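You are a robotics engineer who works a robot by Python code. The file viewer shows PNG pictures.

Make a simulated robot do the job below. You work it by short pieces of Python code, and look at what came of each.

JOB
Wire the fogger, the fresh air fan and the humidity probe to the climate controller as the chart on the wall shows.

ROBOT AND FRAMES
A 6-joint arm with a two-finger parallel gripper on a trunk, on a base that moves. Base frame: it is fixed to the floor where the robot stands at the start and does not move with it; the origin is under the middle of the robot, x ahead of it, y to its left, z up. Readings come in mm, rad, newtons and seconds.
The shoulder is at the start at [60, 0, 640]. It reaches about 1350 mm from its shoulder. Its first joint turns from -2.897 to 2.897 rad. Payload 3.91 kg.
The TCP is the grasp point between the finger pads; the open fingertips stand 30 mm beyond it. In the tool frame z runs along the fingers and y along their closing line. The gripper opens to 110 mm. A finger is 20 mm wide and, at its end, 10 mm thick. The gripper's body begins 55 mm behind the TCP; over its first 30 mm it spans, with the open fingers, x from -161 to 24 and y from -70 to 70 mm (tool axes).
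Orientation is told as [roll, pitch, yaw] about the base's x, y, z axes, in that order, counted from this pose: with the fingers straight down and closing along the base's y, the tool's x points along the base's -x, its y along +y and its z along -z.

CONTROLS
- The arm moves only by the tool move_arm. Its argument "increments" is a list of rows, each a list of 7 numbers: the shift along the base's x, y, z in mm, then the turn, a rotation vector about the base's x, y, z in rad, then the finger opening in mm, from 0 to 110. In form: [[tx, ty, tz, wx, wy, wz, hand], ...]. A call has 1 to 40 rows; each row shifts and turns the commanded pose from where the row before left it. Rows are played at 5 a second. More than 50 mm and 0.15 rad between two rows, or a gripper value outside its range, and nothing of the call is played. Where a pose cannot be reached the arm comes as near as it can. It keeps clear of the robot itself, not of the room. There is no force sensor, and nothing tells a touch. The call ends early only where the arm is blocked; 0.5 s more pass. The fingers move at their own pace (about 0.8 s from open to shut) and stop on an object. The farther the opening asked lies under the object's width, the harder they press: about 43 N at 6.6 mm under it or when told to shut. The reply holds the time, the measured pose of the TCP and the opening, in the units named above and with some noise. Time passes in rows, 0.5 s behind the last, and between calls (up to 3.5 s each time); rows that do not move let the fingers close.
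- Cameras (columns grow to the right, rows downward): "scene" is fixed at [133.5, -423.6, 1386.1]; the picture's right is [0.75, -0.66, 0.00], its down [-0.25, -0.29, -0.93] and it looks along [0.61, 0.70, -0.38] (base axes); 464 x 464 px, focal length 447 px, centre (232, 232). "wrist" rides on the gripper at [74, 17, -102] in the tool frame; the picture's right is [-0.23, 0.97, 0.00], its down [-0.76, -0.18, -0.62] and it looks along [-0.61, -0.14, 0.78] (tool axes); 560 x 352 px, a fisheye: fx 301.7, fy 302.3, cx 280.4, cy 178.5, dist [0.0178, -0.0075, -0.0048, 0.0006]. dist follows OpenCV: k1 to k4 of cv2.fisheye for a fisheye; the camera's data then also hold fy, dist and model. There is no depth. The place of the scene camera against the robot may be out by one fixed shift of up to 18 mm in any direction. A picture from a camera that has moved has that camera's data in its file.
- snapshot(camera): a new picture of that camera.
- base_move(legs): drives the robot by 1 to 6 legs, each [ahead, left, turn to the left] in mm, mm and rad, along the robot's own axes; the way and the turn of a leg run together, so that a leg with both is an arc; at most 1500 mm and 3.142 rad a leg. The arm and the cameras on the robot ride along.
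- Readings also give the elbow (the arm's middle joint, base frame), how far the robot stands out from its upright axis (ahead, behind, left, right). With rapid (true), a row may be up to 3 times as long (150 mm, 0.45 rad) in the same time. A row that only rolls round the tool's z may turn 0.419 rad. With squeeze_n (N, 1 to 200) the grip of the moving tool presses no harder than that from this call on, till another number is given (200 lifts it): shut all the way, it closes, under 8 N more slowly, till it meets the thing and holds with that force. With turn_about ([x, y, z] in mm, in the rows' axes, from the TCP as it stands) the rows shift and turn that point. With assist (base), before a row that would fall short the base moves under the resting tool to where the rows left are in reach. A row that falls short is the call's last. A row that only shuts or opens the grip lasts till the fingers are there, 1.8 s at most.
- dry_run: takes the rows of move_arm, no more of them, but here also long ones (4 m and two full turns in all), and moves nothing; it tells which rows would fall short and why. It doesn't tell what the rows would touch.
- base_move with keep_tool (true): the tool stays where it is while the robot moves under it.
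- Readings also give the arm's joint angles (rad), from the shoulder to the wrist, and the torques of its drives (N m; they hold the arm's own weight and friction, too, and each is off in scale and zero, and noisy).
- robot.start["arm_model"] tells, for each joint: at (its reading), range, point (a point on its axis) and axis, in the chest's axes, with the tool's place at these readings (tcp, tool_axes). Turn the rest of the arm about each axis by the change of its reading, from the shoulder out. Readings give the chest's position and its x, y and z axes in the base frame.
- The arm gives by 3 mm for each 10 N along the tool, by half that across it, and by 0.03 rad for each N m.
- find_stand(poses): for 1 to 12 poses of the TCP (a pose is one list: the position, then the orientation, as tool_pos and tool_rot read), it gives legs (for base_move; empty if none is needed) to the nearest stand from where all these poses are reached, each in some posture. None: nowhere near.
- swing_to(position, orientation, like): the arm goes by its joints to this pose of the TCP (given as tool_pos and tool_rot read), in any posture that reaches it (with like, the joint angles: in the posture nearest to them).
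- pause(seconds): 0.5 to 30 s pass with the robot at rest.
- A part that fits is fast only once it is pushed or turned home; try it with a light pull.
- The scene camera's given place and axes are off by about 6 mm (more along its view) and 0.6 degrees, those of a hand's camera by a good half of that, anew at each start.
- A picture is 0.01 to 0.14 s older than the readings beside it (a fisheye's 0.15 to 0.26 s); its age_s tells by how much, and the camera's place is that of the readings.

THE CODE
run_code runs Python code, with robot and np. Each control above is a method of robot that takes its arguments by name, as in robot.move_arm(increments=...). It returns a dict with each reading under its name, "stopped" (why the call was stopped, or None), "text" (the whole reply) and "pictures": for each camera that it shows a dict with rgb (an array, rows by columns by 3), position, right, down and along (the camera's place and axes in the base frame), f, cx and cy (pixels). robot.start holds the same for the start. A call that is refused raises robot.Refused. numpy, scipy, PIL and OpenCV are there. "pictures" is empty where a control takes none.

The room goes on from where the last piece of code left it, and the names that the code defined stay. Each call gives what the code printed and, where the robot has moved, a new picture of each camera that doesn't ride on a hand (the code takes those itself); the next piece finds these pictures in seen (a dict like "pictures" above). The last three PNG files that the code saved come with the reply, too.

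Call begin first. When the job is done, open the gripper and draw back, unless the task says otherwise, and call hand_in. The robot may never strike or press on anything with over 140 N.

Request:
begin()

```text
The code runs in /workdir/runs/start0.
time: 0.0
tool_pos: [403.1, 436.6, 1164.2]
tool_rot: [0.0, 0.001, 0.001]
width: 110.0
joint angles: [-0.906, -0.044, 0.0, 1.447, 0.0, 1.737, 0.906]
joint torques: [0.06, -30.6, -0.8, -27.38, -0.34, -0.07, 0.02]
elbow: [72.6, 14.1, 1234.7]
robot x, y, heading: [-3.2, 0.6, -0.005]
stands out: [566.0, 305.0, 506.0, 305.0]
chest position: [61.9, 1.3, 639.0]
chest axes: [[1.0, 0.0, -0.0021], [0.0, 1.0, -0.0014], [0.0021, 0.0014, 1.0]]
at 0 s; pictures: scene
```

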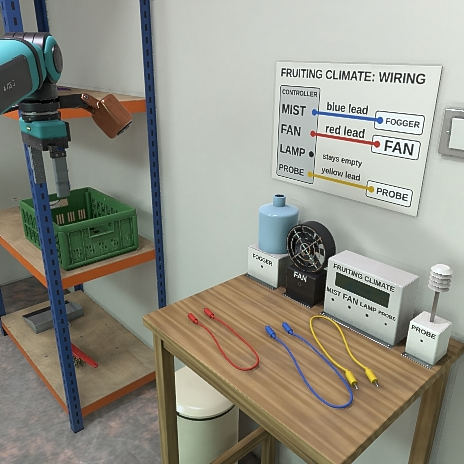

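```python
import numpy as np, cv2
from PIL import Image
s=robot.start
for k,v in s.items():
    if k!='pictures': print(k, v)
p=s['pictures']['scene']
print({k:v for k,v in p.items() if k!='rgb'})
Image.fromarray(p['rgb']).resize((1392,1392),Image.LANCZOS).save('scene.png')
w=robot.snapshot(camera='wrist')
print(w['text'])
p=w['pictures']['wrist']
print({k:v for k,v in p.items() if k!='rgb'})
Image.fromarray(p['rgb']).resize((1120,704),Image.LANCZOS).save('wrist.png')
```

```text
stopped None
text time: 0.0
tool_pos: [403.1, 436.6, 1164.2]
tool_rot: [0.0, 0.001, 0.001]
width: 110.0
joint angles: [-0.906, -0.044, 0.0, 1.447, 0.0, 1.737, 0.906]
joint torques: [0.06, -30.6, -0.8, -27.38, -0.34, -0.07, 0.02]
elbow: [72.6, 14.1, 1234.7]
robot x, y, heading: [-3.2, 0.6, -0.005]
stands out: [566.0, 305.0, 506.0, 305.0]
chest position: [61.9, 1.3, 639.0]
chest axes: [[1.0, 0.0, -0.0021], [0.0, 1.0, -0.0014], [0.0021, 0.0014, 1.0]]
time 0.0
tool_pos [403.1, 436.6, 1164.2]
tool_rot [0.0, 0.001, 0.001]
width 110.0
joint angles [-0.906, -0.044, 0.0, 1.447, 0.0, 1.737, 0.906]
joint torques [0.06, -30.6, -0.8, -27.38, -0.34, -0.07, 0.02]
elbow [72.6, 14.1, 1234.7]
robot x, y, heading [-3.2, 0.6, -0.005]
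stands out [566.0, 305.0, 506.0, 305.0]
chest position [61.9, 1.3, 639.0]
chest axes [[1.0, 0.0, -0.0021], [0.0, 1.0, -0.0014], [0.0021, 0.0014, 1.0]]
arm_model {'at': [-0.906, -0.04363, 0.0, 1.4474, -0.00035, 1.73643, 0.90617], 'range': [[-2.86234, 2.86234], [-1.46608, 2.05949], [0.0, 0.0], [0.03491, 2.56563], [-2.86234, 2.86234], [-2.00713, 2.00713], [-3.00197, 3.00197]], 'point': [[-1.0, -0.7, -149.4], [-1.3, -0.9, 0.6], [-6.5, -7.3, 178.3], [10.0, 14.2, 594.9], [111.6, 144.0, 670.0], [337.9, 432.7, 732.8], [338.1, 432.8, 662.8]], 'axis': [[0.0021, 0.0014, -1.0], [-0.787, 0.617, -0.0008], [0.0, 0.0, 0.0], [-0.787, 0.617, -0.0008], [0.608, 0.7758, 0.1686], [-0.787, 0.617, -0.0011], [0.0032, 0.0023, -1.0]], 'slides': [False, False, False, False, False, False, False], 'tcp': [338.5, 433.1, 527.8], 'tool_axes': [[-1.0, 0.0002, -0.0032], [0.0002, 1.0, 0.0023], [0.0032, 0.0023, -1.0]]}
{'position': array([ 133.5, -423.6, 1386.1]), 'right': array([ 0.754 , -0.6568,  0.    ]), 'down': array([-0.2485, -0.2852, -0.9257]), 'along': array([ 0.608 ,  0.698 , -0.3783]), 'f': 447.4, 'cx': 232.0, 'cy': 232.0, 'age_s': 0.074}
taken
{'position': array([ 329.1,  452.9, 1265.4]), 'right': array([ 2.272e-01,  9.738e-01, -6.000e-04]), 'down': array([ 0.7619, -0.1774,  0.6228]), 'along': array([ 0.6064, -0.142 , -0.7823]), 'f': 301.7, 'cx': 280.4, 'cy': 178.5, 'fy': 302.3, 'dist': array([ 0.0178, -0.0075, -0.0048,  0.0006]), 'model': 'fisheye', 'age_s': 0.213}
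at 0 s; pictures: scene.png, wrist.png
```

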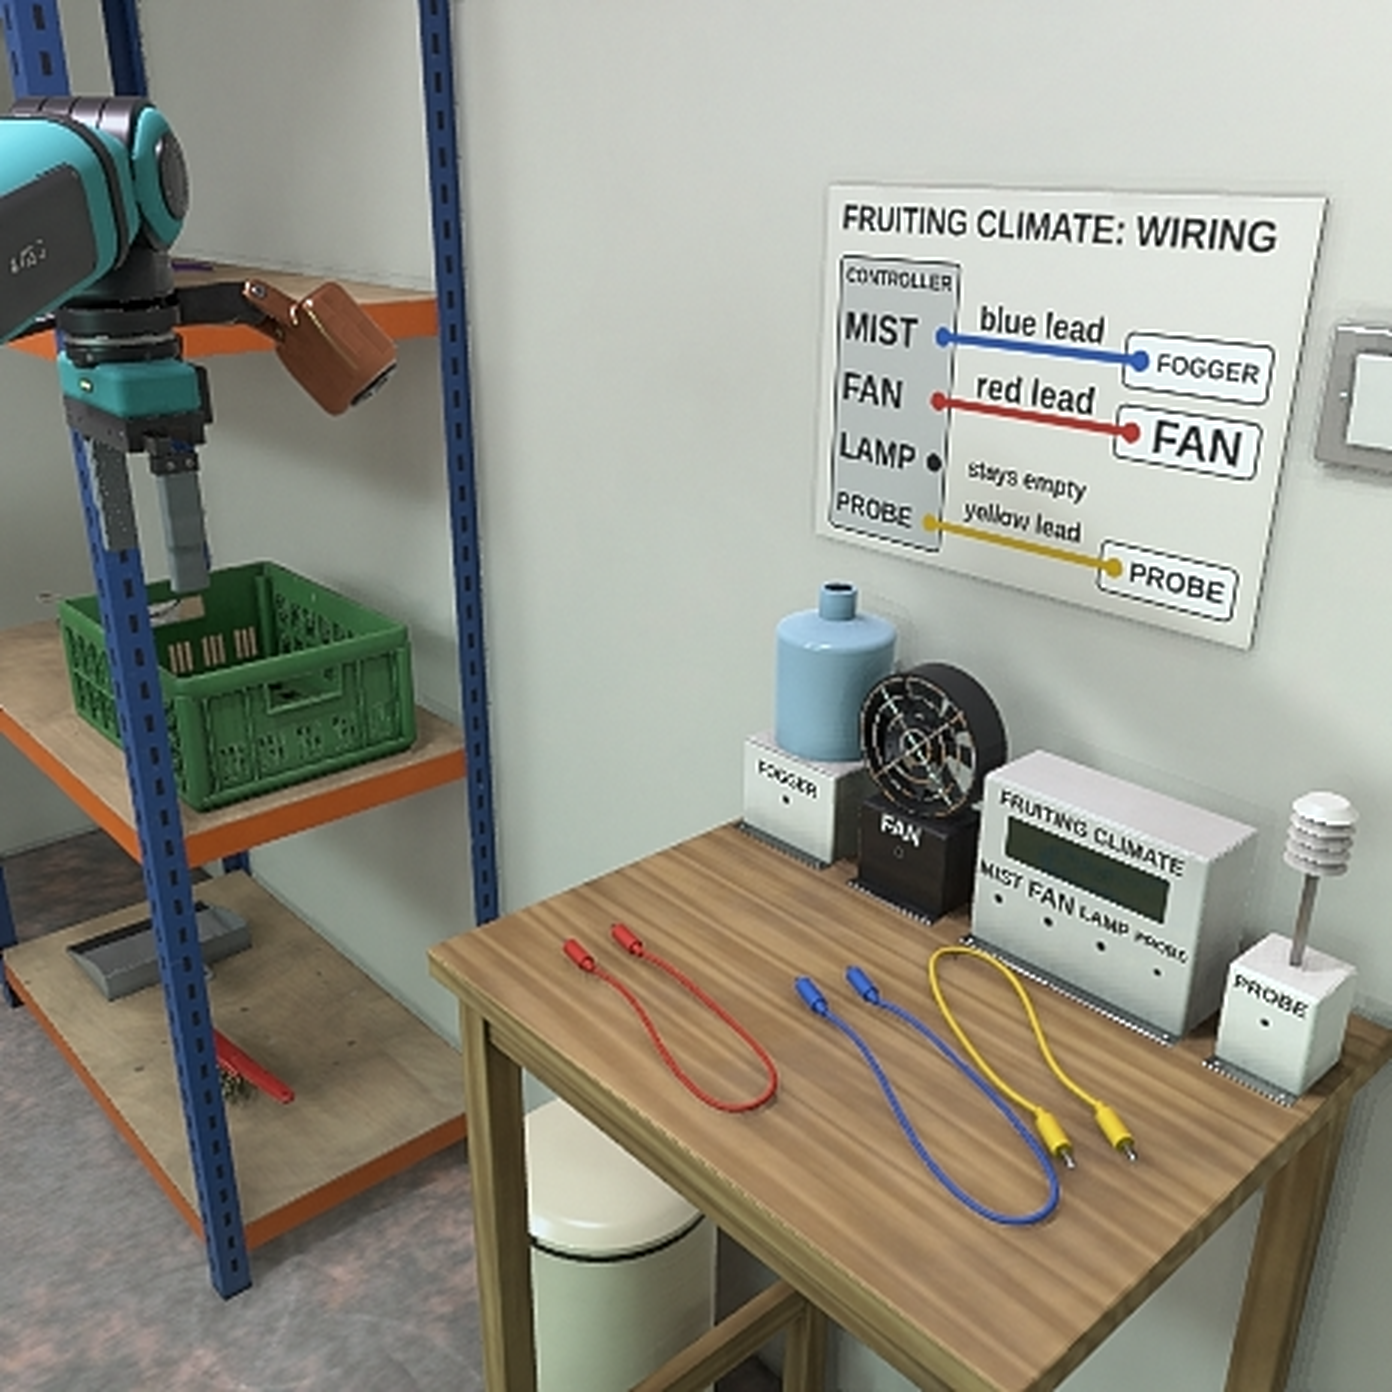

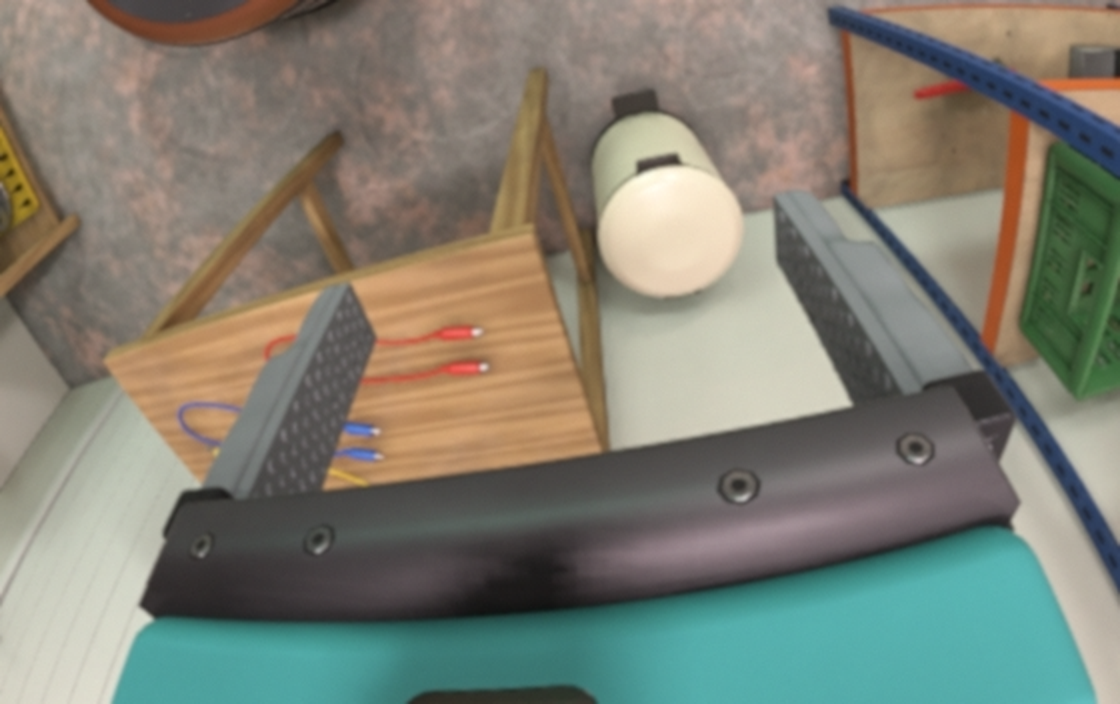

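```python
from scipy.spatial.transform import Rotation as Rot
from scipy.optimize import least_squares
np.set_printoptions(precision=3,suppress=True,linewidth=150)
R0=np.diag([-1.,1,-1])
def Rtool(rpy): return Rot.from_euler('xyz',rpy).as_matrix()@R0
def rpy_of(R): return Rot.from_matrix(R@R0.T).as_euler('xyz')
def ray(p,u,v):
    if p.get('model')=='fisheye':
        x=(u-p['cx'])/p['f']; y=(v-p['cy'])/p['fy']; td=np.hypot(x,y); k=p['dist']; t=td
        for i in range(20):
            t=td/(1+k[0]*t**2+k[1]*t**4+k[2]*t**6+k[3]*t**8)
        s=np.sin(t)/max(td,1e-9); d=np.array([x*s,y*s,np.cos(t)])
    else:
        d=np.array([(u-p['cx'])/p['f'],(v-p['cy'])/p['f'],1.])
    d=d[0]*p['right']+d[1]*p['down']+d[2]*p['along']
    return np.array(p['position']),d/np.linalg.norm(d)
def proj(p,X):
    X=np.asarray(X,float)-p['position']
    x=X@p['right'];y=X@p['down'];z=X@p['along']
    if p.get('model')=='fisheye':
        r=np.hypot(x,y);t=np.arctan2(r,z);k=p['dist']
        td=t*(1+k[0]*t**2+k[1]*t**4+k[2]*t**6+k[3]*t**8)
        return np.stack([p['cx']+p['f']*td*x/np.maximum(r,1e-9),p['cy']+p['fy']*td*y/np.maximum(r,1e-9)],-1)
    return np.stack([p['cx']+p['f']*x/z,p['cy']+p['f']*y/z],-1)
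def tri(obs):
    A=np.zeros((3,3));b=np.zeros(3)
    for p,u,v in obs:
        o,d=ray(p,u,v);M=np.eye(3)-np.outer(d,d);A+=M;b+=M@o
    X=np.linalg.solve(A,b)
    return X,[np.round(proj(p,X)-[u,v],1) for p,u,v in obs]
def onz(p,u,v,z,ax=2):
    o,d=ray(p,u,v);return o+d*(z-o[ax])/d[ax]
S0=robot.start['pictures']['scene'];W0=w['pictures']['wrist']
print(tri([(S0,430/3,950/3),(W0,531/2,226/2)]))
print(tri([(S0,577/3,953/3),(W0,460/2,333/2)]))
print(tri([(S0,626/3,938/3),(W0,467/2,370/2)]))
print(tri([(S0,810/3,994/3),(W0,360/2,430/2)]))
print(tri([(S0,862/3,984/3),(W0,362/2,455/2)]))
print(proj(S0,[403.1,436.6,1164.2])*3)
```

```text
(array([549.79 , 375.901, 811.61 ]), [array([-3.2,  2.5]), array([0.3, 5.3])])
(array([629.742, 287.026, 821.389]), [array([-1.3,  1.4]), array([0.2, 2.2])])
(array([672.038, 279.542, 821.395]), [array([-0.8,  1. ]), array([0.1, 1.5])])
(array([726.186, 134.68 , 821.348]), [array([-0.8,  1.1]), array([0.1, 1.3])])
(array([763.832, 118.537, 821.467]), [array([-0.7,  1. ]), array([0.1, 1.1])])
[123.696 526.838]
at 0 s; pictures: none, as the robot has not moved
```

```python
for n,(u,v) in dict(tl=(430,950),tb=(738,820),fog_l=(742,825),fog_r=(828,865),fan_l=(858,885),fan_r=(935,918),c_l=(970,938),c_r=(1180,1040),c_rb=(1225,985),p_l=(1212,1060),p_r=(1297,1098),y1=(1050,1135),y2=(1115,1132),tr=(1010,1392),redloop=(745,1108),blueloop=(1020,1220),yloop=(955,950)).items():
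    print(n,onz(S0,u/3,v/3,814))
```

```text
tl [558.889 376.638 814.   ]
tb [884.222 379.497 814.   ]
fog_l [880.299 369.873 814.   ]
fog_r [885.957 267.16  814.   ]
fan_l [880.342 227.136 814.   ]
fan_r [888.346 151.152 814.   ]
c_l [885.995 114.179 814.   ]
c_r [892.087 -62.933 814.   ]
c_rb [977.028 -49.482 814.   ]
p_l [888.436 -88.936 814.   ]
p_r [ 893.786 -145.661  814.   ]
y1 [742.991 -61.15  814.   ]
y2 [776.082 -86.308 814.   ]
tr [ 570.434 -159.35   814.   ]
redloop [616.472  82.888 814.   ]
blueloop [669.481 -92.49  814.   ]
yloop [863.736 111.089 814.   ]
at 0 s; pictures: none, as the robot has not moved
```

```python
ST={'pos':np.array(s['tool_pos']),'R':Rtool([0,0,0]),'w':110.,'last':s}
def Rp(theta_deg,yaw_deg=0,roll_deg=0):
    # fingers tilted forward by theta, rolled about forward axis, then yawed
    return Rot.from_euler('z',yaw_deg,degrees=True).as_matrix()@Rot.from_euler('x',roll_deg,degrees=True).as_matrix()@Rot.from_euler('y',-theta_deg,degrees=True).as_matrix()@R0
def rows_to(pos,R,w,step=40,rstep=0.12,p0=None,Rs=None):
    p0=ST['pos'] if p0 is None else p0; Rs=ST['R'] if Rs is None else Rs
    d=np.asarray(pos,float)-p0; rv=Rot.from_matrix(R@Rs.T).as_rotvec()
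    n=int(max(1,np.ceil(np.linalg.norm(d)/step),np.ceil(np.linalg.norm(rv)/rstep)))
    return [list(map(float,list(d/n)+list(rv/n)+[w])) for i in range(n)]
def show(r):
    print('t',r['time'],'pos',r['tool_pos'],'rot',r['tool_rot'],'w',r['width'],'stopped',r['stopped'],'| cmd',ST['pos'].round(1),'q',r['joint angles'])
def go(pos=None,R=None,w=None,step=40,rstep=0.12,quiet=False,**kw):
    pos=ST['pos'] if pos is None else np.asarray(pos,float); R=ST['R'] if R is None else R; w=ST['w'] if w is None else w
    rows=rows_to(pos,R,w,step,rstep)
    for i in range(0,len(rows),40):
        r=robot.move_arm(increments=rows[i:i+40],**kw)
        if r['stopped']: break
    ST['last']=r;ST['w']=w
    if r['stopped']:
        print('STOPPED',r['text']); ST['pos']=np.array(r['tool_pos']);ST['R']=Rtool(r['tool_rot'])
    else:
        ST['pos']=pos.copy();ST['R']=R
    if not quiet: show(r)
    return r
def snap(c='wrist'):
    return robot.snapshot(camera=c)['pictures'][c]
def save(p,name,k=2,box=None,pts=None):
    im=Image.fromarray(p['rgb'] if isinstance(p,dict) else p)
    x0=y0=0
    if box is not None: im=im.crop(box); x0,y0=box[:2]
    im=np.array(im.resize((int(im.width*k),int(im.height*k)),Image.BICUBIC))
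    if pts is not None:
        for u,v in np.atleast_2d(pts):
            cv2.drawMarker(im,(int(round((u-x0+.5)*k-.5)),int(round((v-y0+.5)*k-.5))),(255,0,255),cv2.MARKER_CROSS,9,1)
    Image.fromarray(im).save(name);return im
r=go([560,120,1100],Rp(0,-40))
print(r['text']); print(r['pictures'].keys())
S1=snap('scene');W1=snap()
save(S1,'s.png',3);save(W1,'w.png',2);
```

```text
t 2.5 pos [558.6, 115.9, 1098.6] rot [0.001, 0.004, -0.695] w 110.0 stopped None | cmd [ 560.  120. 1100.] q [-0.23, -0.134, 0.0, 1.66, 0.002, 1.616, 0.927]
time: 2.5
tool_pos: [558.6, 115.9, 1098.6]
tool_rot: [0.001, 0.004, -0.695]
width: 110.0
joint angles: [-0.23, -0.134, 0.0, 1.66, 0.002, 1.616, 0.927]
joint torques: [-0.09, -23.01, -0.51, -27.95, -0.15, 0.1, -0.23]
elbow: [27.1, -4.9, 1230.1]
joints allow a turn about the tool's z of: [2.094, -3.84]
robot x, y, heading: [-3.2, 0.6, -0.005]
stands out: [683.0, 305.0, 305.0, 305.0]
chest position: [61.8, 0.5, 639.8]
chest axes: [[1.0, 0.0001, -0.0023], [-0.0001, 1.0, -0.0003], [0.0023, 0.0003, 1.0]]
dict_keys([])
at 2 s; pictures: scene, s.png, w.png
```

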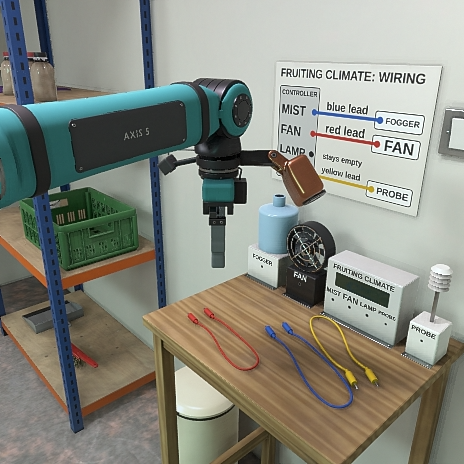

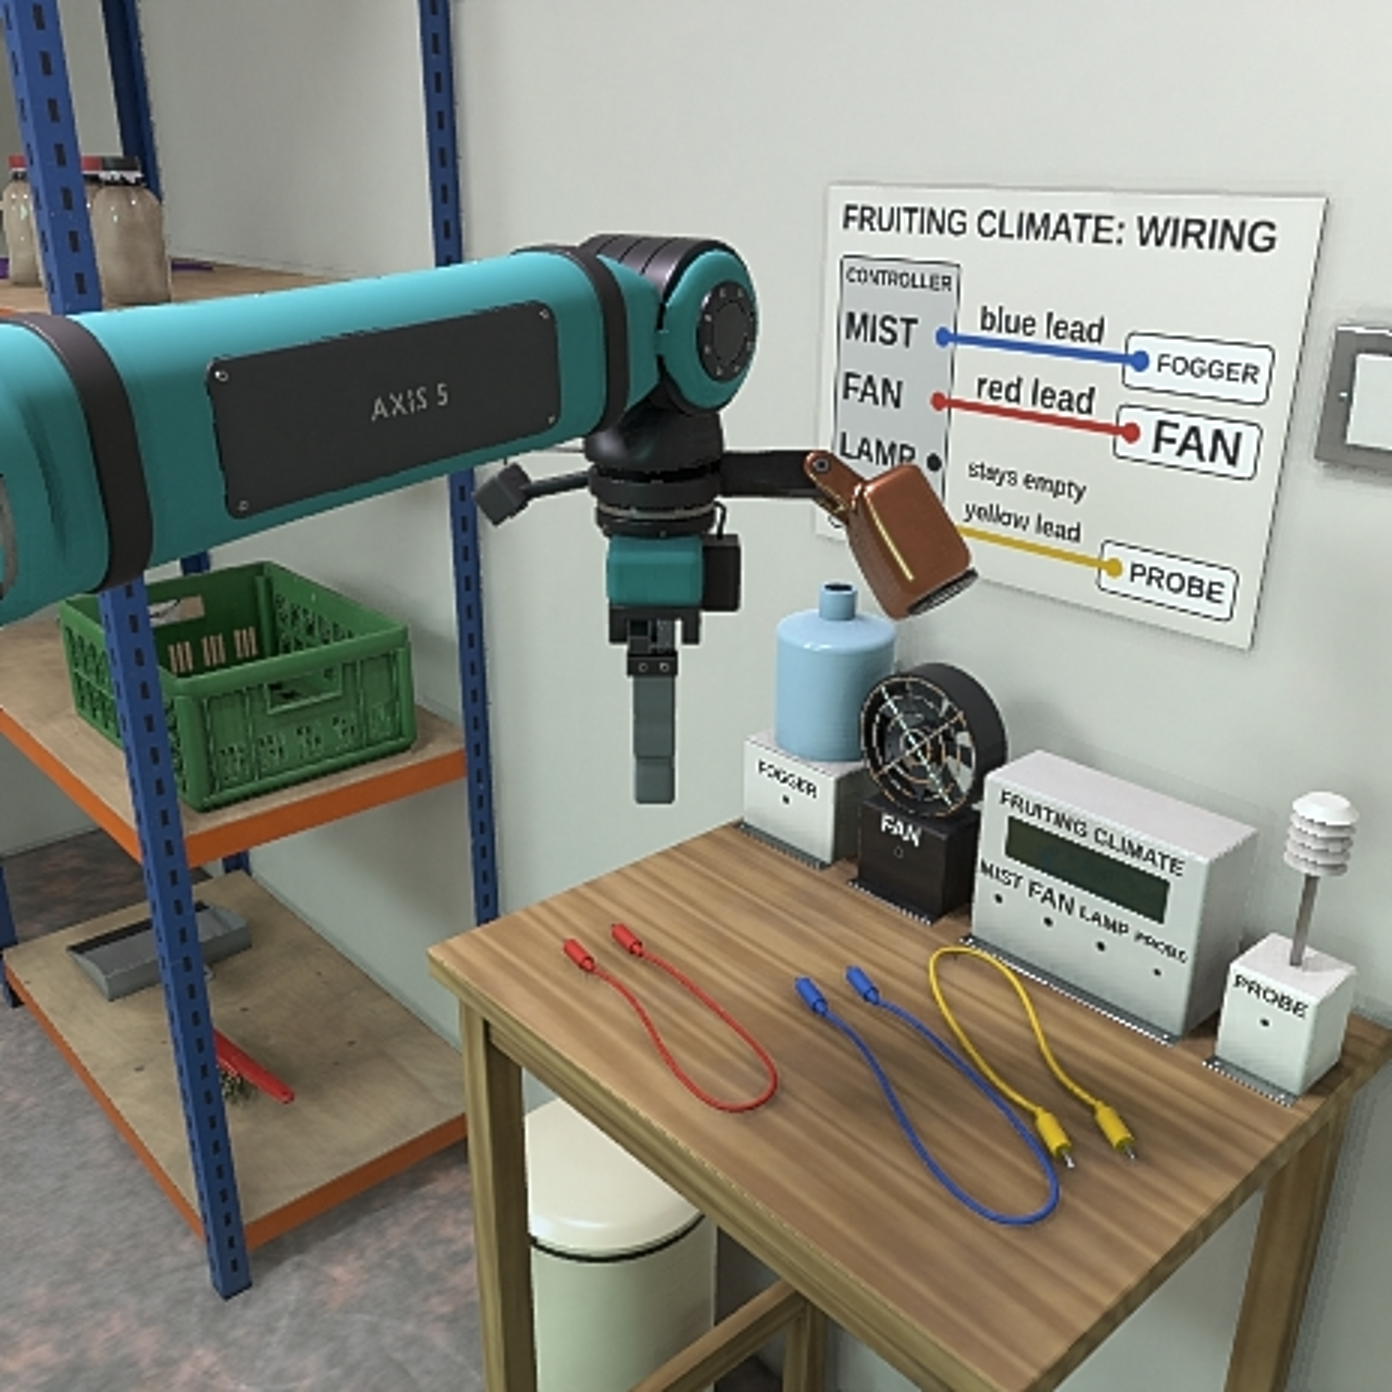

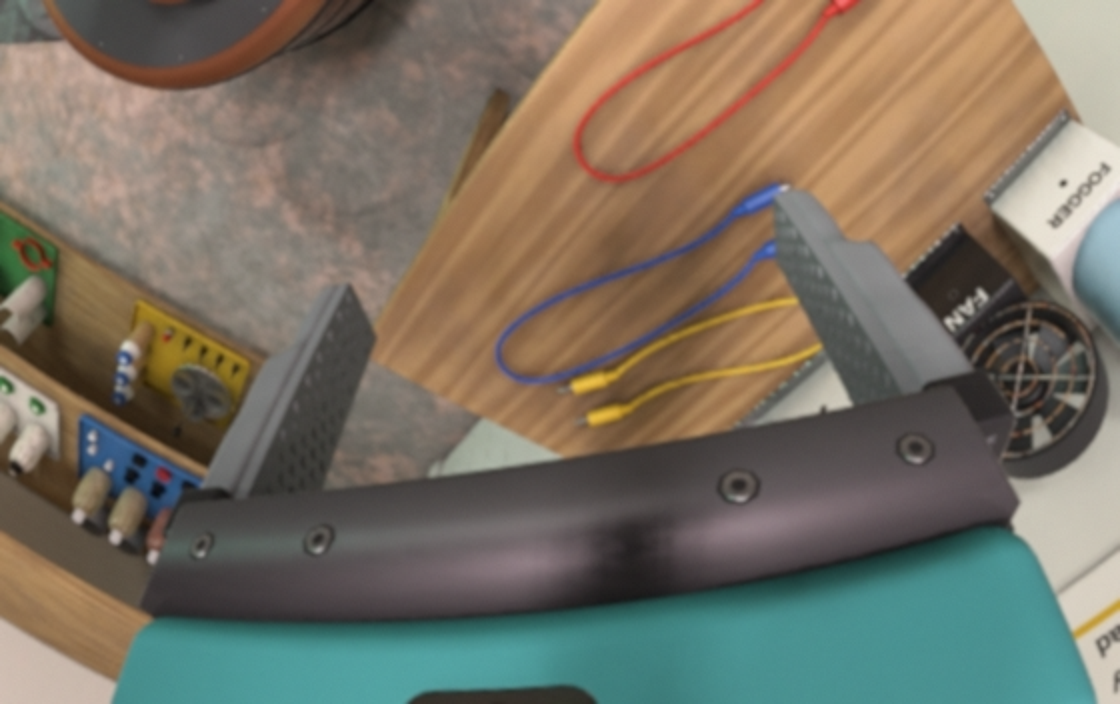

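```python
for i in range(5):
    r=robot.pause(seconds=0.5);print(r['tool_pos'],r['tool_rot'],r['chest position'],r['robot x, y, heading'])
P=np.array(r['tool_pos']);R=Rtool(r['tool_rot'])
def onplane(p,u,v,P0,n):
    o,d=ray(p,u,v);return o+d*((P0-o)@n)/(d@n)
for n,(u,v,y) in dict(tipL=(634,803,-60),tipR=(675,803,-60),b_low=(898,618,-20),b_far=(978,575,-20),b_top=(915,462,0),cam_low=(497,525,17),cam_far=(473,493,17),cam_top=(515,460,17),body_l=(610,642,-60),body_r=(698,642,-60),box=(740,610,-20),wr=(757,320,-40)).items():
    X=onplane(S1,u/3-1/3,v/3-1/3,P+R[:,1]*y,R[:,1]);print(n,R.T@(X-P))
```

```text
[558.9, 115.7, 1098.5] [-0.001, -0.001, -0.701] [61.8, 0.5, 639.8] [-3.2, 0.6, -0.005]
[558.9, 115.7, 1098.5] [-0.001, -0.001, -0.701] [61.8, 0.5, 639.8] [-3.2, 0.6, -0.005]
[558.9, 115.7, 1098.5] [-0.001, -0.001, -0.701] [61.8, 0.5, 639.8] [-3.2, 0.6, -0.005]
[558.9, 115.7, 1098.5] [-0.001, -0.001, -0.701] [61.8, 0.5, 639.8] [-3.2, 0.6, -0.005]
[558.9, 115.7, 1098.5] [-0.001, -0.001, -0.701] [61.8, 0.5, 639.8] [-3.2, 0.6, -0.005]
tipL [  0.317 -60.     27.933]
tipR [-21.026 -60.     28.122]
b_low [-138.791  -20.     -59.152]
b_far [-179.118  -20.     -82.437]
b_top [-146.347    0.    -137.371]
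cam_low [  73.563   17.    -100.557]
cam_far [  85.3     17.    -118.085]
cam_top [  62.086   17.    -135.664]
body_l [ 10.53  -60.    -61.173]
body_r [-33.079 -60.    -60.883]
box [-55.702 -20.    -64.09 ]
wr [ -61.099  -40.    -213.307]
at 5 s; pictures: scene
```

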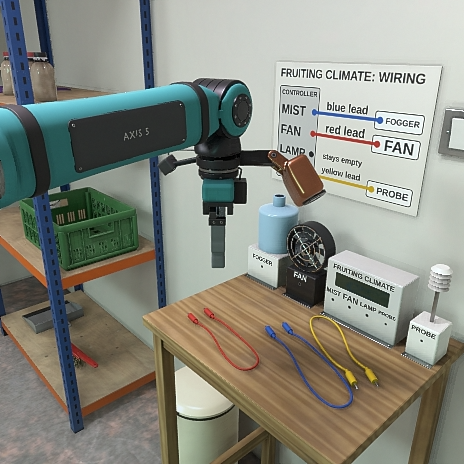

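```python
rows=rows_to([720,120,960],Rp(50),110)
print(robot.dry_run(increments=rows)['text'])
r=go([720,120,960],Rp(50))
W2=snap()
save(W2,'w.png',2);
```

```text
every row is in reach
t 8.2 pos [718.9, 118.3, 963.2] rot [-0.003, -0.868, -0.004] w 110.0 stopped None | cmd [720. 120. 960.] q [-0.232, -0.108, 0.0, 2.018, -0.461, 0.417, 0.579]
at 8 s; pictures: scene, w.png
```

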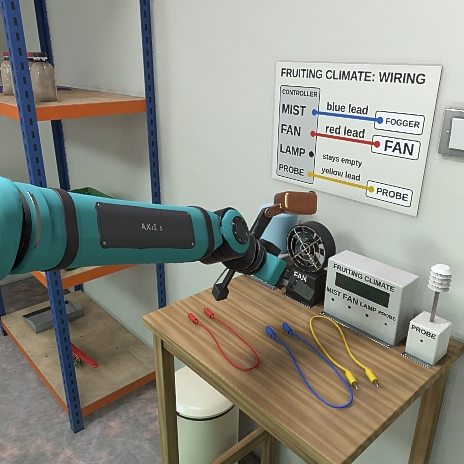

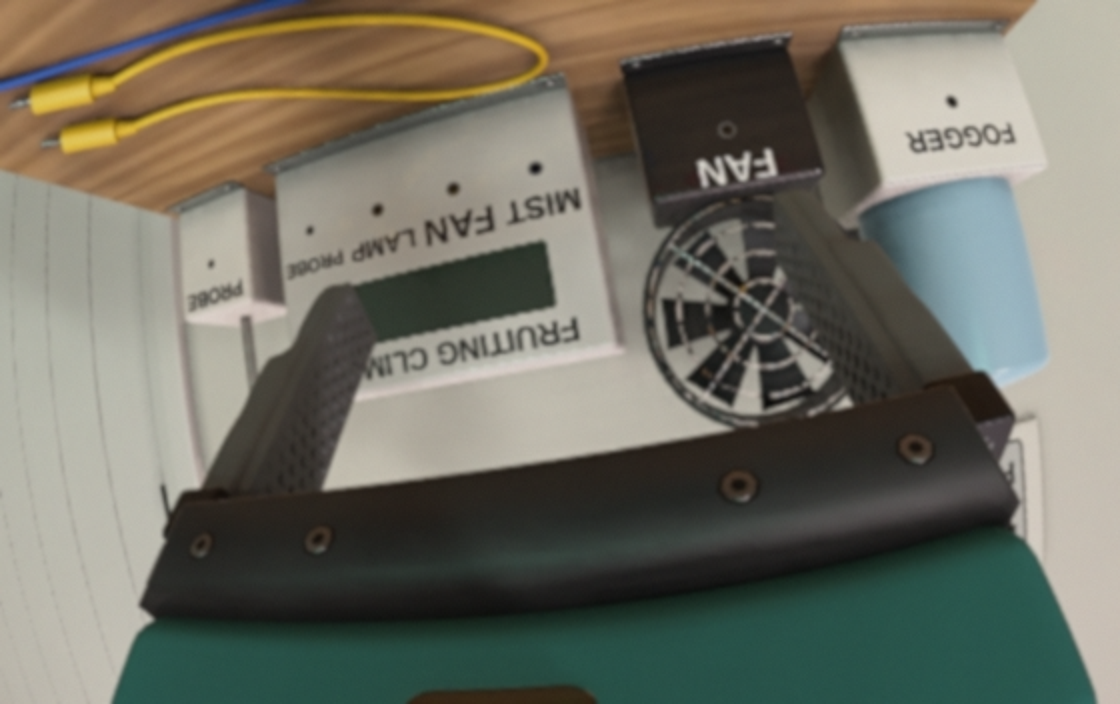

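```python
V=[(W2,r)]
def view(pos,R):
    r=go(pos,R); r=robot.pause(seconds=0.5); p=snap(); V.append((p,r)); return p
ims=[]
for pos in [[800,310,900],[800,190,900],[800,60,900],[800,-80,900]]:
    p=view(pos,Rp(50)); ims.append(p['rgb'])
def mosaic(ims,name,cols=2,k=1.5):
    ims=list(ims)
    while len(ims)%cols: ims.append(np.zeros_like(ims[0]))
    m=np.vstack([np.hstack(ims[i:i+cols]) for i in range(0,len(ims),cols)])
    return save(m,name,k)
mosaic(ims,'m.png',k=1.5);
```

```text
t 10.0 pos [799.8, 308.6, 900.0] rot [0.005, -0.872, -0.001] w 110.0 stopped None | cmd [800. 310. 900.] q [-0.487, 0.157, 0.0, 1.84, -0.864, 0.487, 1.131]
t 11.7 pos [799.6, 187.8, 899.1] rot [0.006, -0.871, 0.0] w 110.0 stopped None | cmd [800. 190. 900.] q [-0.311, 0.082, 0.0, 1.932, -0.707, 0.358, 0.88]
t 13.5 pos [800.2, 58.2, 901.5] rot [0.008, -0.87, -0.001] w 110.0 stopped None | cmd [800.  60. 900.] q [-0.098, 0.04, 0.0, 1.977, -0.269, 0.26, 0.325]
t 15.4 pos [798.5, -81.3, 902.5] rot [0.009, -0.871, -0.001] w 110.0 stopped None | cmd [800. -80. 900.] q [0.141, 0.04, 0.0, 1.974, 0.424, 0.283, -0.499]
at 16 s; pictures: scene, m.png
```

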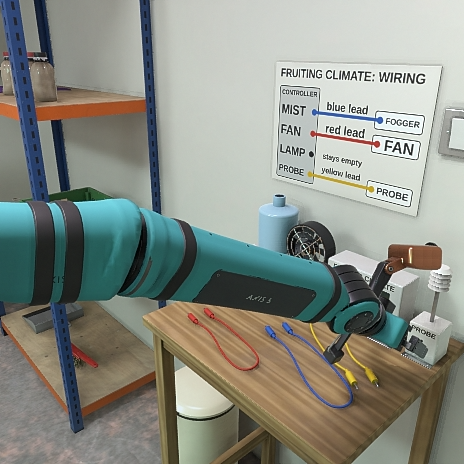

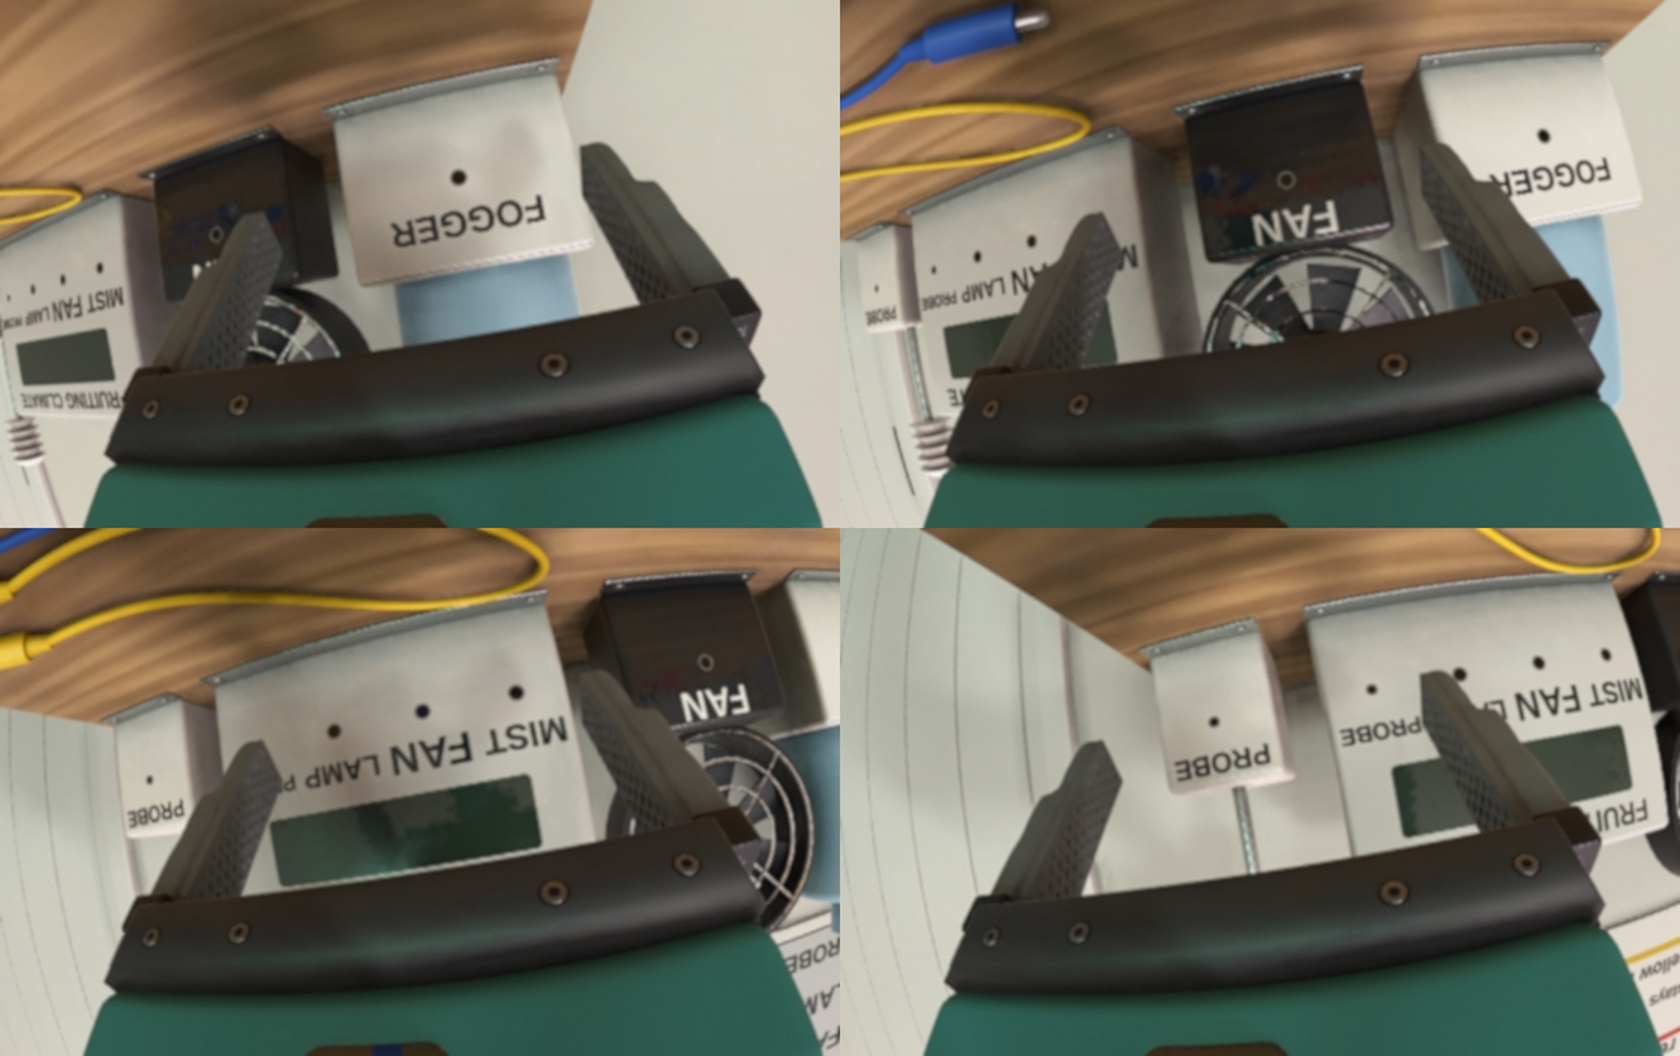

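```python
def blob(p,u,v,rad=7,ring=False):
    g=p['rgb'].astype(float).mean(2)
    yy,xx=np.mgrid[0:g.shape[0],0:g.shape[1]]
    for it in range(6):
        rr=np.hypot(xx-u,yy-v)
        bg=np.median(g[(rr>rad)&(rr<rad+2)])
        m=rr<=rad
        d=(g-bg) if ring else (bg-g)
        d=np.clip(d-(0.25 if ring else 0.15)*d[m].max(),0,None)*m
        if ring:
            ys,xs=np.nonzero(d>0);ww=d[ys,xs]
            A=np.c_[2*xs,2*ys,np.ones(len(xs))]*np.sqrt(ww)[:,None];b=(xs**2+ys**2)*np.sqrt(ww)
            c=np.linalg.lstsq(A,b,rcond=None)[0];u,v=c[:2]
        else:
            u=(d*xx).sum()/d.sum();v=(d*yy).sum()/d.sum()
    return np.array([u,v])
raw={0:dict(fog=(952/2,101/2),fan=(727/2,129/2),MIST=(535/2,168/2),FAN=(453/2,188/2),LAMP=(377/2,210/2),PROBE=(310/2,231/2),probe=(211/2,264/2)),
1:dict(fog=(458/1.5,177/1.5),fan=(216/1.5,234/1.5),MIST=(99/1.5,268/1.5),FAN=(63/1.5,279/1.5)),
2:dict(fog=(703/1.5,135/1.5),fan=(446/1.5,180/1.5),FAN=(191/1.5,241/1.5),LAMP=(137/1.5,257/1.5),PROBE=(93/1.5,270/1.5)),
3:dict(fan=(705/1.5,134/1.5),MIST=(516/1.5,164/1.5),FAN=(422/1.5,183/1.5),LAMP=(334/1.5,203/1.5),probe=(149/1.5,251/1.5)),
4:dict(probe=(374/1.5,193/1.5),PROBE=(531/1.5,161/1.5),FAN=(698/1.5,135/1.5),MIST=(766/1.5,127/1.5))}
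OBS={}
for i,d in raw.items():
    for n,(u,v) in d.items():
        OBS[(i,n)]=blob(V[i][0],u,v,ring=(n=='fan'),rad=8 if n=='fan' else 7)
names=['fog','fan','MIST','FAN','LAMP','PROBE','probe']
SK={}
for n in names:
    X,e=tri([(V[i][0],*uv) for (i,m),uv in OBS.items() if m==n]);SK[n]=X;print(n,X,e)
for p,r in V:
    R=Rtool(r['tool_rot']);print(R.T@(p['position']-r['tool_pos']),R.T@p['along'],R.T@p['right'])
```

```text
fog [872.888 320.257 863.948] [array([-0.6, -0.1]), array([-0.1, -0.3]), array([1. , 0.5])]
fan [877.442 193.577 863.804] [array([0.1, 0.1]), array([-1.1, -1.5]), array([1.3, 0.6]), array([-0.4,  1. ])]
MIST [878.41   96.055 863.609] [array([ 0.1, -0.5]), array([-0.3, -0.6]), array([0.2, 0.6]), array([-0.1,  0.9])]
FAN [879.693  51.949 863.531] [array([ 0.2, -0.5]), array([-0.4, -0.6]), array([0. , 0.1]), array([0.2, 0.5]), array([-0.2,  0.9])]
LAMP [881.483   7.384 863.298] [array([ 0.1, -0.5]), array([0.1, 0.1]), array([-0.2,  0.5])]
PROBE [881.882 -36.295 863.404] [array([ 0.1, -0.6]), array([-0.1,  0.1]), array([-0.1,  0.7])]
probe [ 883.885 -113.515  863.212] [array([ 0.1, -0.7]), array([0. , 0.6]), array([-0.2,  0.4])]
[  74.973   15.489 -102.015] [-0.607 -0.14   0.782] [-0.226  0.974 -0.002]
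[  74.11    15.985 -102.114] [-0.607 -0.141  0.782] [-0.226  0.974  0.   ]
[  73.161   15.778 -101.653] [-0.606 -0.142  0.782] [-0.228  0.974  0.   ]
[  74.599   15.732 -101.429] [-0.607 -0.144  0.782] [-0.23   0.973  0.001]
[  73.743   15.889 -103.076] [-0.606 -0.142  0.783] [-0.227  0.974  0.001]
at 16 s; pictures: none, as the robot has not moved
```

```python
ims=[]
for pos,R in [([780,20,915],Rp(40,0,30)),([780,20,915],Rp(40,0,-30)),([790,60,900],Rp(45,25,0)),([790,20,900],Rp(45,-25,0)),([740,60,900],Rp(25,0,0)),([770,220,900],Rp(35,0,0))]:
    t=robot.dry_run(increments=rows_to(pos,R,110))['text']
    if 'every row' not in t: print(t);continue
    p=view(pos,R); ims.append(p['rgb'].copy())
    for n in names:
        u,v=proj(p,SK[n]);cv2.circle(ims[-1],(int(round(u)),int(round(v))),9,(255,0,255),1)
mosaic(ims,'m.png',k=1.5);
```

```text
t 17.4 pos [778.9, 18.2, 915.4] rot [0.643, -0.589, -0.395] w 110.0 stopped None | cmd [780.  20. 915.] q [0.101, 0.035, 0.0, 1.948, 0.878, 0.614, -0.504]
t 20.2 pos [779.4, 19.3, 916.2] rot [-0.644, -0.585, 0.396] w 110.0 stopped None | cmd [780.  20. 915.] q [-0.166, 0.044, 0.0, 1.936, -0.901, 0.665, 0.562]
t 22.6 pos [788.4, 58.1, 901.7] rot [-0.003, -0.783, 0.436] w 110.0 stopped None | cmd [790.  60. 900.] q [0.003, 0.049, 0.0, 1.941, 0.661, 0.508, -0.918]
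t 25.1 pos [789.0, 17.1, 901.2] rot [0.005, -0.787, -0.44] w 110.0 stopped None | cmd [790.  20. 900.] q [-0.133, 0.058, 0.0, 1.932, -0.763, 0.581, 1.1]
t 27.2 pos [736.3, 60.0, 900.5] rot [0.001, -0.442, 0.002] w 110.0 stopped None | cmd [740.  60. 900.] q [-0.099, 0.023, 0.0, 1.897, -0.058, 0.78, 0.131]
t 29.3 pos [768.1, 218.1, 900.7] rot [-0.005, -0.613, 0.01] w 110.0 stopped None | cmd [770. 220. 900.] q [-0.354, 0.089, 0.0, 1.852, -0.342, 0.644, 0.564]
at 30 s; pictures: scene, m.png
```

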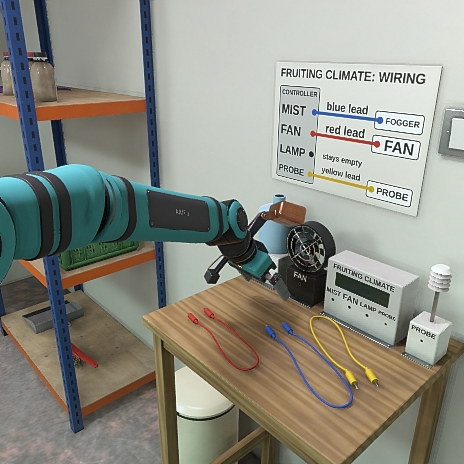

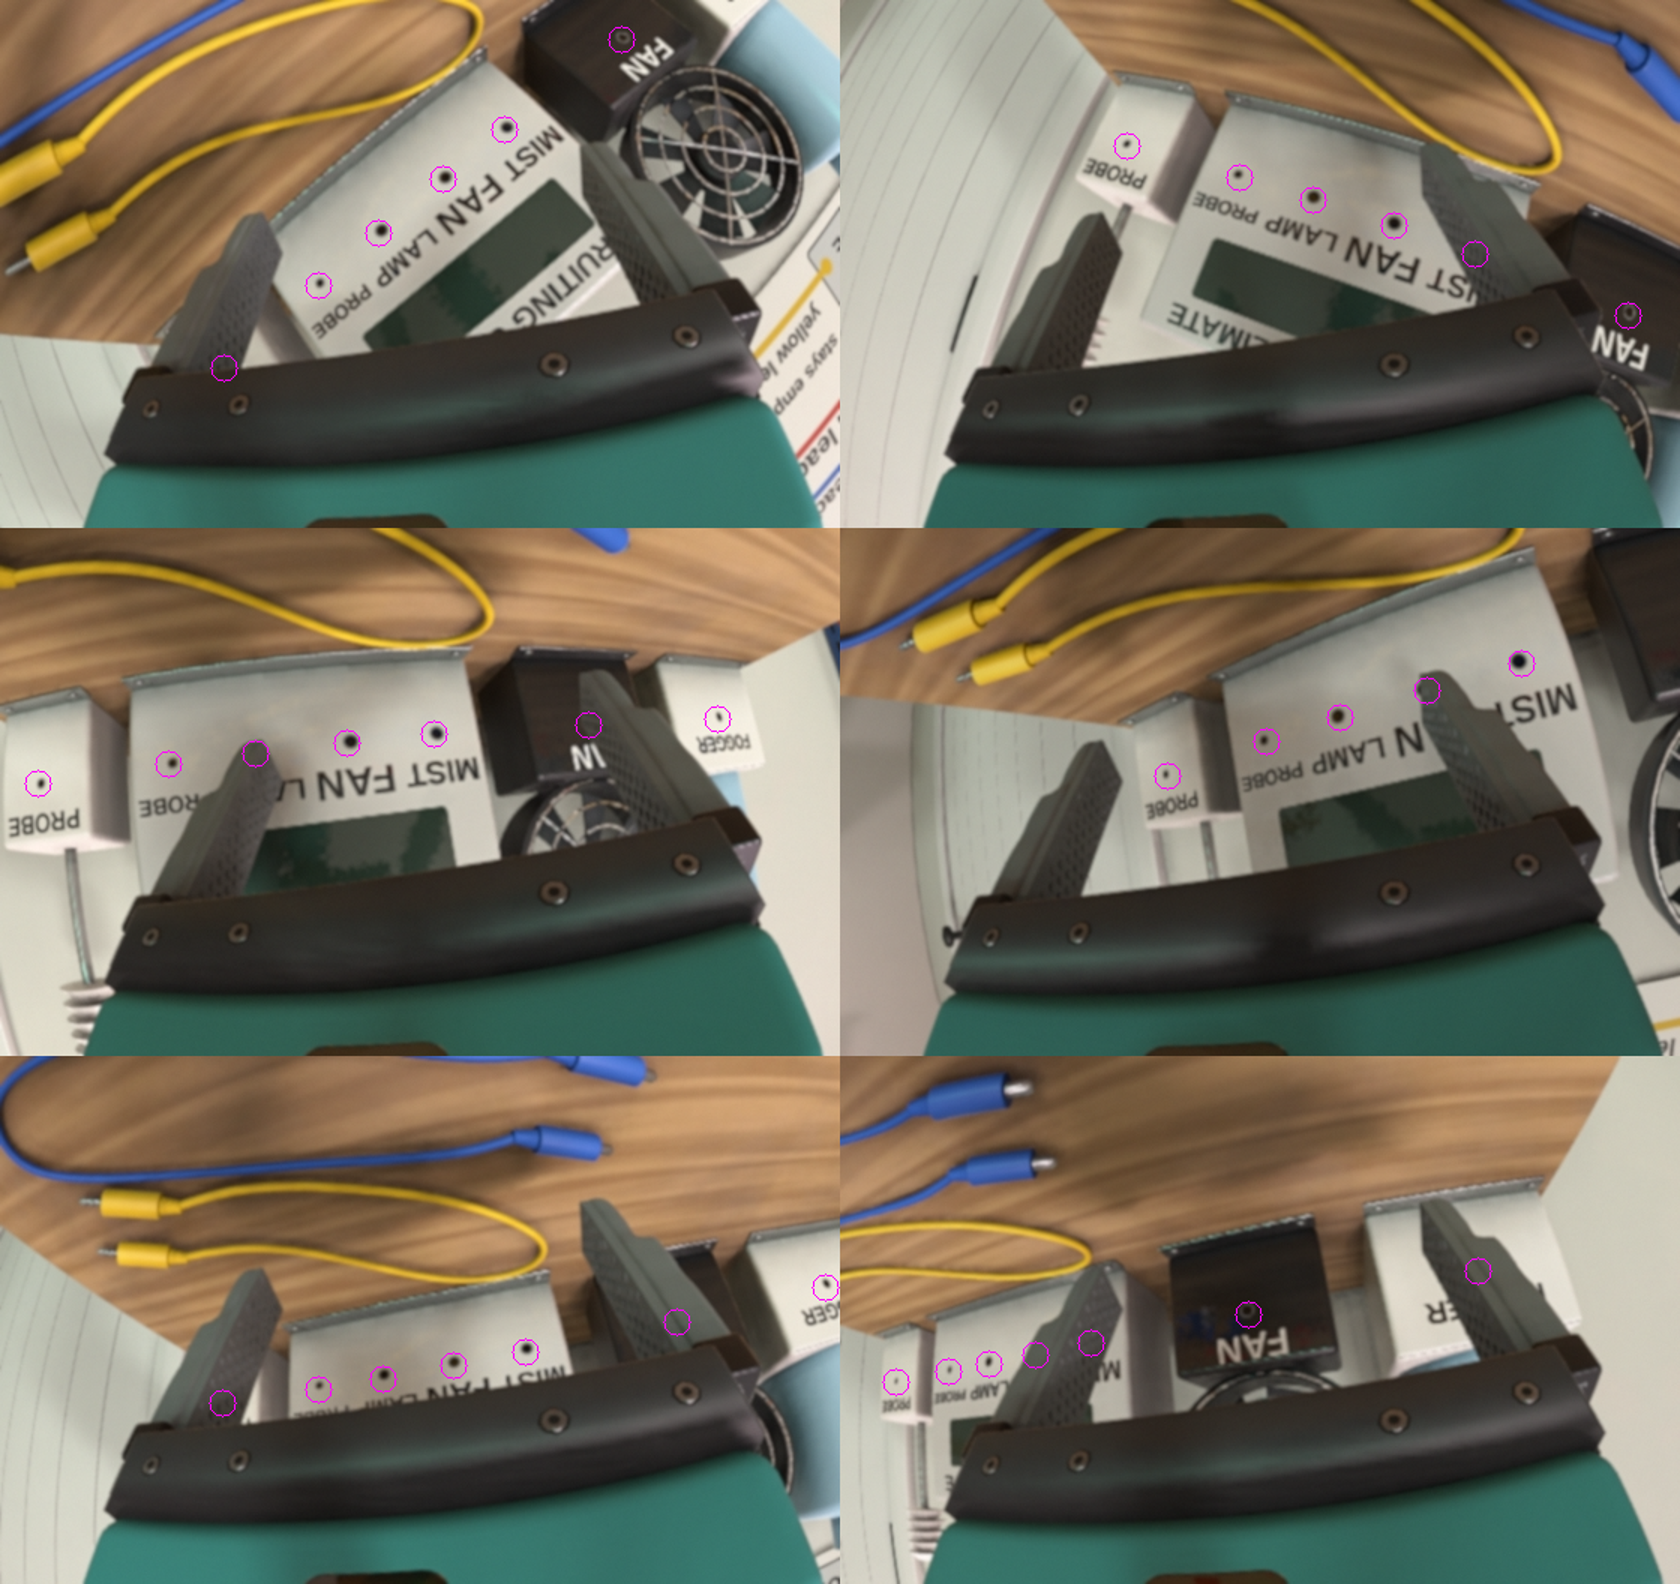

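```python
vis={5:['fan','MIST','FAN','LAMP','PROBE'],6:['probe','PROBE','LAMP','FAN','fan'],7:['probe','PROBE','FAN','MIST','fog'],8:['probe','PROBE','LAMP','MIST'],9:['PROBE','LAMP','FAN','MIST','fog'],10:['probe','PROBE','LAMP','fan']}
for i,l in vis.items():
    for n in l:
        u,v=proj(V[i][0],SK[n]);OBS[(i,n)]=blob(V[i][0],u,v,ring=(n=='fan'),rad=8 if n=='fan' else 6.5)
def corr(p,c):
    q=dict(p);M=np.c_[p['right'],p['down'],p['along']]
    U,_,Vt=np.linalg.svd(M);M=U@Vt
    q['position']=p['position']+M@c[:3];M=M@Rot.from_rotvec(c[3:6]).as_matrix()
    q['right'],q['down'],q['along']=M.T;return q
def res(x):
    c=x[:6];X=x[6:].reshape(-1,3);e=[]
    for (i,n),uv in OBS.items(): e+=list((proj(corr(V[i][0],c),X[names.index(n)])-uv)*(0.5 if n=='fan' else 1))
    return np.r_[e,c[:3]/3*0.4,c[3:]/0.006*0.4]
f=least_squares(res,np.r_[np.zeros(6),np.array([SK[n] for n in names]).ravel()],loss='soft_l1',f_scale=0.5)
CC=f.x[:6];print(CC,CC[3:]*1000,np.sqrt(np.mean(f.fun**2)));print(f.x[6:].reshape(-1,3))
print(np.sqrt(np.diag(np.linalg.inv(f.jac.T@f.jac)))[:9]*0.3)
for k,e in zip(OBS,f.fun[:-6].reshape(-1,2)): print(k,e.round(1),end='; ')
print()
for p,r in V:
    R=Rtool(r['tool_rot']);print(R.T@(p['position']-r['tool_pos']),R.T@p['along'],R.T@p['right'])
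```

```text
[-0.438  1.864 -3.946 -0.    -0.003  0.003] [-0.337 -2.515  3.249] 0.35660290970233555
[[ 869.41   319.632  865.948]
 [ 872.343  192.793  865.879]
 [ 874.344   95.487  865.409]
 [ 875.365   51.44   865.269]
 [ 876.195    7.645  864.972]
 [ 877.697  -36.55   864.817]
 [ 879.695 -113.902  864.533]]
[0.297 0.42  0.218 0.001 0.001 0.001 0.498 0.269 0.278]
(0, 'fog') [-0.8 -0.7]; (0, 'fan') [ 0.  -0.2]; (0, 'MIST') [ 0.1 -0.7]; (0, 'FAN') [ 0.2 -0.6]; (0, 'LAMP') [ 0.4 -0.9]; (0, 'PROBE') [ 0.5 -0.7]; (0, 'probe') [ 0.4 -0.6]; (1, 'fog') [-0.  -0.1]; (1, 'fan') [-0.9 -0.4]; (1, 'MIST') [ 0.1 -0. ]; (1, 'FAN') [-0. -0.]; (2, 'fog') [0.7 0.1]; (2, 'fan') [0.4 0.2]; (2, 'FAN') [0.2 0.4]; (2, 'LAMP') [0.2 0.3]; (2, 'PROBE') [0.4 0.3]; (3, 'fan') [0.1 0. ]; (3, 'MIST') [0.2 0.1]; (3, 'FAN') [0.2 0.2]; (3, 'LAMP') [ 0.3 -0.1]; (3, 'probe') [0.3 0.4]; (4, 'probe') [-0.  -0.4]; (4, 'PROBE') [ 0.2 -0.4]; (4, 'FAN') [ 0.1 -0.1]; (4, 'MIST') [ 0.  -0.1]; (5, 'fan') [-0.2 -0.1]; (5, 'MIST') [-0.5 -0.1]; (5, 'FAN') [-0.5 -0. ]; (5, 'LAMP') [-0.4 -0.4]; (5, 'PROBE') [-0.3 -0.1]; (6, 'probe') [-0.   0.1]; (6, 'PROBE') [-0.2 -0. ]; (6, 'LAMP') [-0.3 -0.2]; (6, 'FAN') [-0.6 -0.1]; (6, 'fan') [-0.4 -0.1]; (7, 'probe') [-0.6 -0.6]; (7, 'PROBE') [-0.2 -0.5]; (7, 'FAN') [ 0.2 -0.2]; (7, 'MIST') [ 0.4 -0.1]; (7, 'fog') [0.1 0.3]; (8, 'probe') [0.  0.6]; (8, 'PROBE') [0.  0.6]; (8, 'LAMP') [-0.1  0.4]; (8, 'MIST') [-0.3  0.6]; (9, 'PROBE') [-0.2  0.4]; (9, 'LAMP') [-0.1  0.1]; (9, 'FAN') [-0.1  0.4]; (9, 'MIST') [-0.1  0.4]; (9, 'fog') [-0.3  0.4]; (10, 'probe') [-0.   0.6]; (10, 'PROBE') [0.1 0.7]; (10, 'LAMP') [-0.1  0.6]; (10, 'fan') [0.2 0.5]; 
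[  74.973   15.489 -102.015] [-0.607 -0.14   0.782] [-0.226  0.974 -0.002]
[  74.11    15.985 -102.114] [-0.607 -0.141  0.782] [-0.226  0.974  0.   ]
[  73.161   15.778 -101.653] [-0.606 -0.142  0.782] [-0.228  0.974  0.   ]
[  74.599   15.732 -101.429] [-0.607 -0.144  0.782] [-0.23   0.973  0.001]
[  73.743   15.889 -103.076] [-0.606 -0.142  0.783] [-0.227  0.974  0.001]
[  74.094   18.051 -103.332] [-0.609 -0.144  0.78 ] [-0.229  0.974  0.001]
[  76.13    16.158 -102.012] [-0.606 -0.141  0.783] [-0.225  0.974  0.002]
[  74.002   16.645 -102.48 ] [-0.607 -0.14   0.782] [-0.226  0.974 -0.001]
[  74.588   16.776 -100.982] [-0.607 -0.142  0.782] [-0.228  0.974 -0.   ]
[  73.647   15.201 -100.862] [-0.609 -0.139  0.781] [-0.226  0.974 -0.002]
[  74.669   15.353 -102.084] [-0.605 -0.142  0.783] [-0.227  0.974  0.001]
at 30 s; pictures: none, as the robot has not moved
```

```python
SK={n:f.x[6:].reshape(-1,3)[i].copy() for i,n in enumerate(names)}
# camera in tool frame (mean)
Ms=[];Ts=[]
for p,r in V:
    R=Rtool(r['tool_rot']);q=corr(p,CC);Ts.append(R.T@(q['position']-r['tool_pos']));Ms.append(R.T@np.c_[q['right'],q['down'],q['along']])
TC=np.mean(Ts,0);MC=Rot.from_matrix(np.array(Ms)).mean().as_matrix();print(TC,MC.T)
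def toolcam(p):
    q=dict(p);q['position']=TC;q['right'],q['down'],q['along']=MC.T;return q
def toolpose(q):
    R=np.c_[q['right'],q['down'],q['along']]@MC.T;return q['position']-R@TC,R
def wsnap():
    robot.pause(seconds=0.5);return corr(snap(),CC)
go([760,200,930],Rp(10))
A1=wsnap()
go([760,110,900],Rp(0));A2=wsnap()
pts=[[x,y,z] for x in(-10,10) for y in(-55,55) for z in (30,0)]
save(A2,'a.png',3,pts=proj(toolcam(A2),pts));save(A1,'b.png',3);
```

```text
[  75.412   15.897 -106.251] [[-0.231  0.973  0.   ]
 [-0.761 -0.181 -0.624]
 [-0.607 -0.144  0.782]]
t 31.2 pos [759.0, 198.8, 931.7] rot [-0.003, -0.171, -0.001] w 110.0 stopped None | cmd [760. 200. 930.] q [-0.291, 0.168, 0.0, 1.634, -0.054, 1.171, 0.309]
STOPPED time: 32.7
tool_pos: [758.3, 169.3, 923.2]
tool_rot: [-0.012, -0.147, 0.007]
width: 110.0
joint angles: [-0.251, 0.164, 0.0, 1.649, -0.049, 1.183, 0.262]
joint torques: [-0.49, -46.8, -0.93, -28.39, -0.12, -0.31, 0.02]
elbow: [198.0, 33.2, 1218.2]
joints allow a turn about the tool's z of: [2.618, -3.142]
robot x, y, heading: [-3.2, 0.6, -0.005]
stands out: [909.0, 305.0, 305.0, 305.0]
chest position: [61.7, 0.8, 639.8]
chest axes: [[1.0, -0.0002, -0.0037], [0.0002, 1.0, -0.0007], [0.0037, 0.0007, 1.0]]
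stopped in row 3: the arm was blocked; the commanded pose is now the measured one
t 32.7 pos [758.3, 169.3, 923.2] rot [-0.012, -0.147, 0.007] w 110.0 stopped stopped in row 3: the arm was blocked; the commanded pose is now the measured one | cmd [758.3 169.3 923.2] q [-0.251, 0.164, 0.0, 1.649, -0.049, 1.183, 0.262]
at 33 s; pictures: scene, a.png, b.png
```

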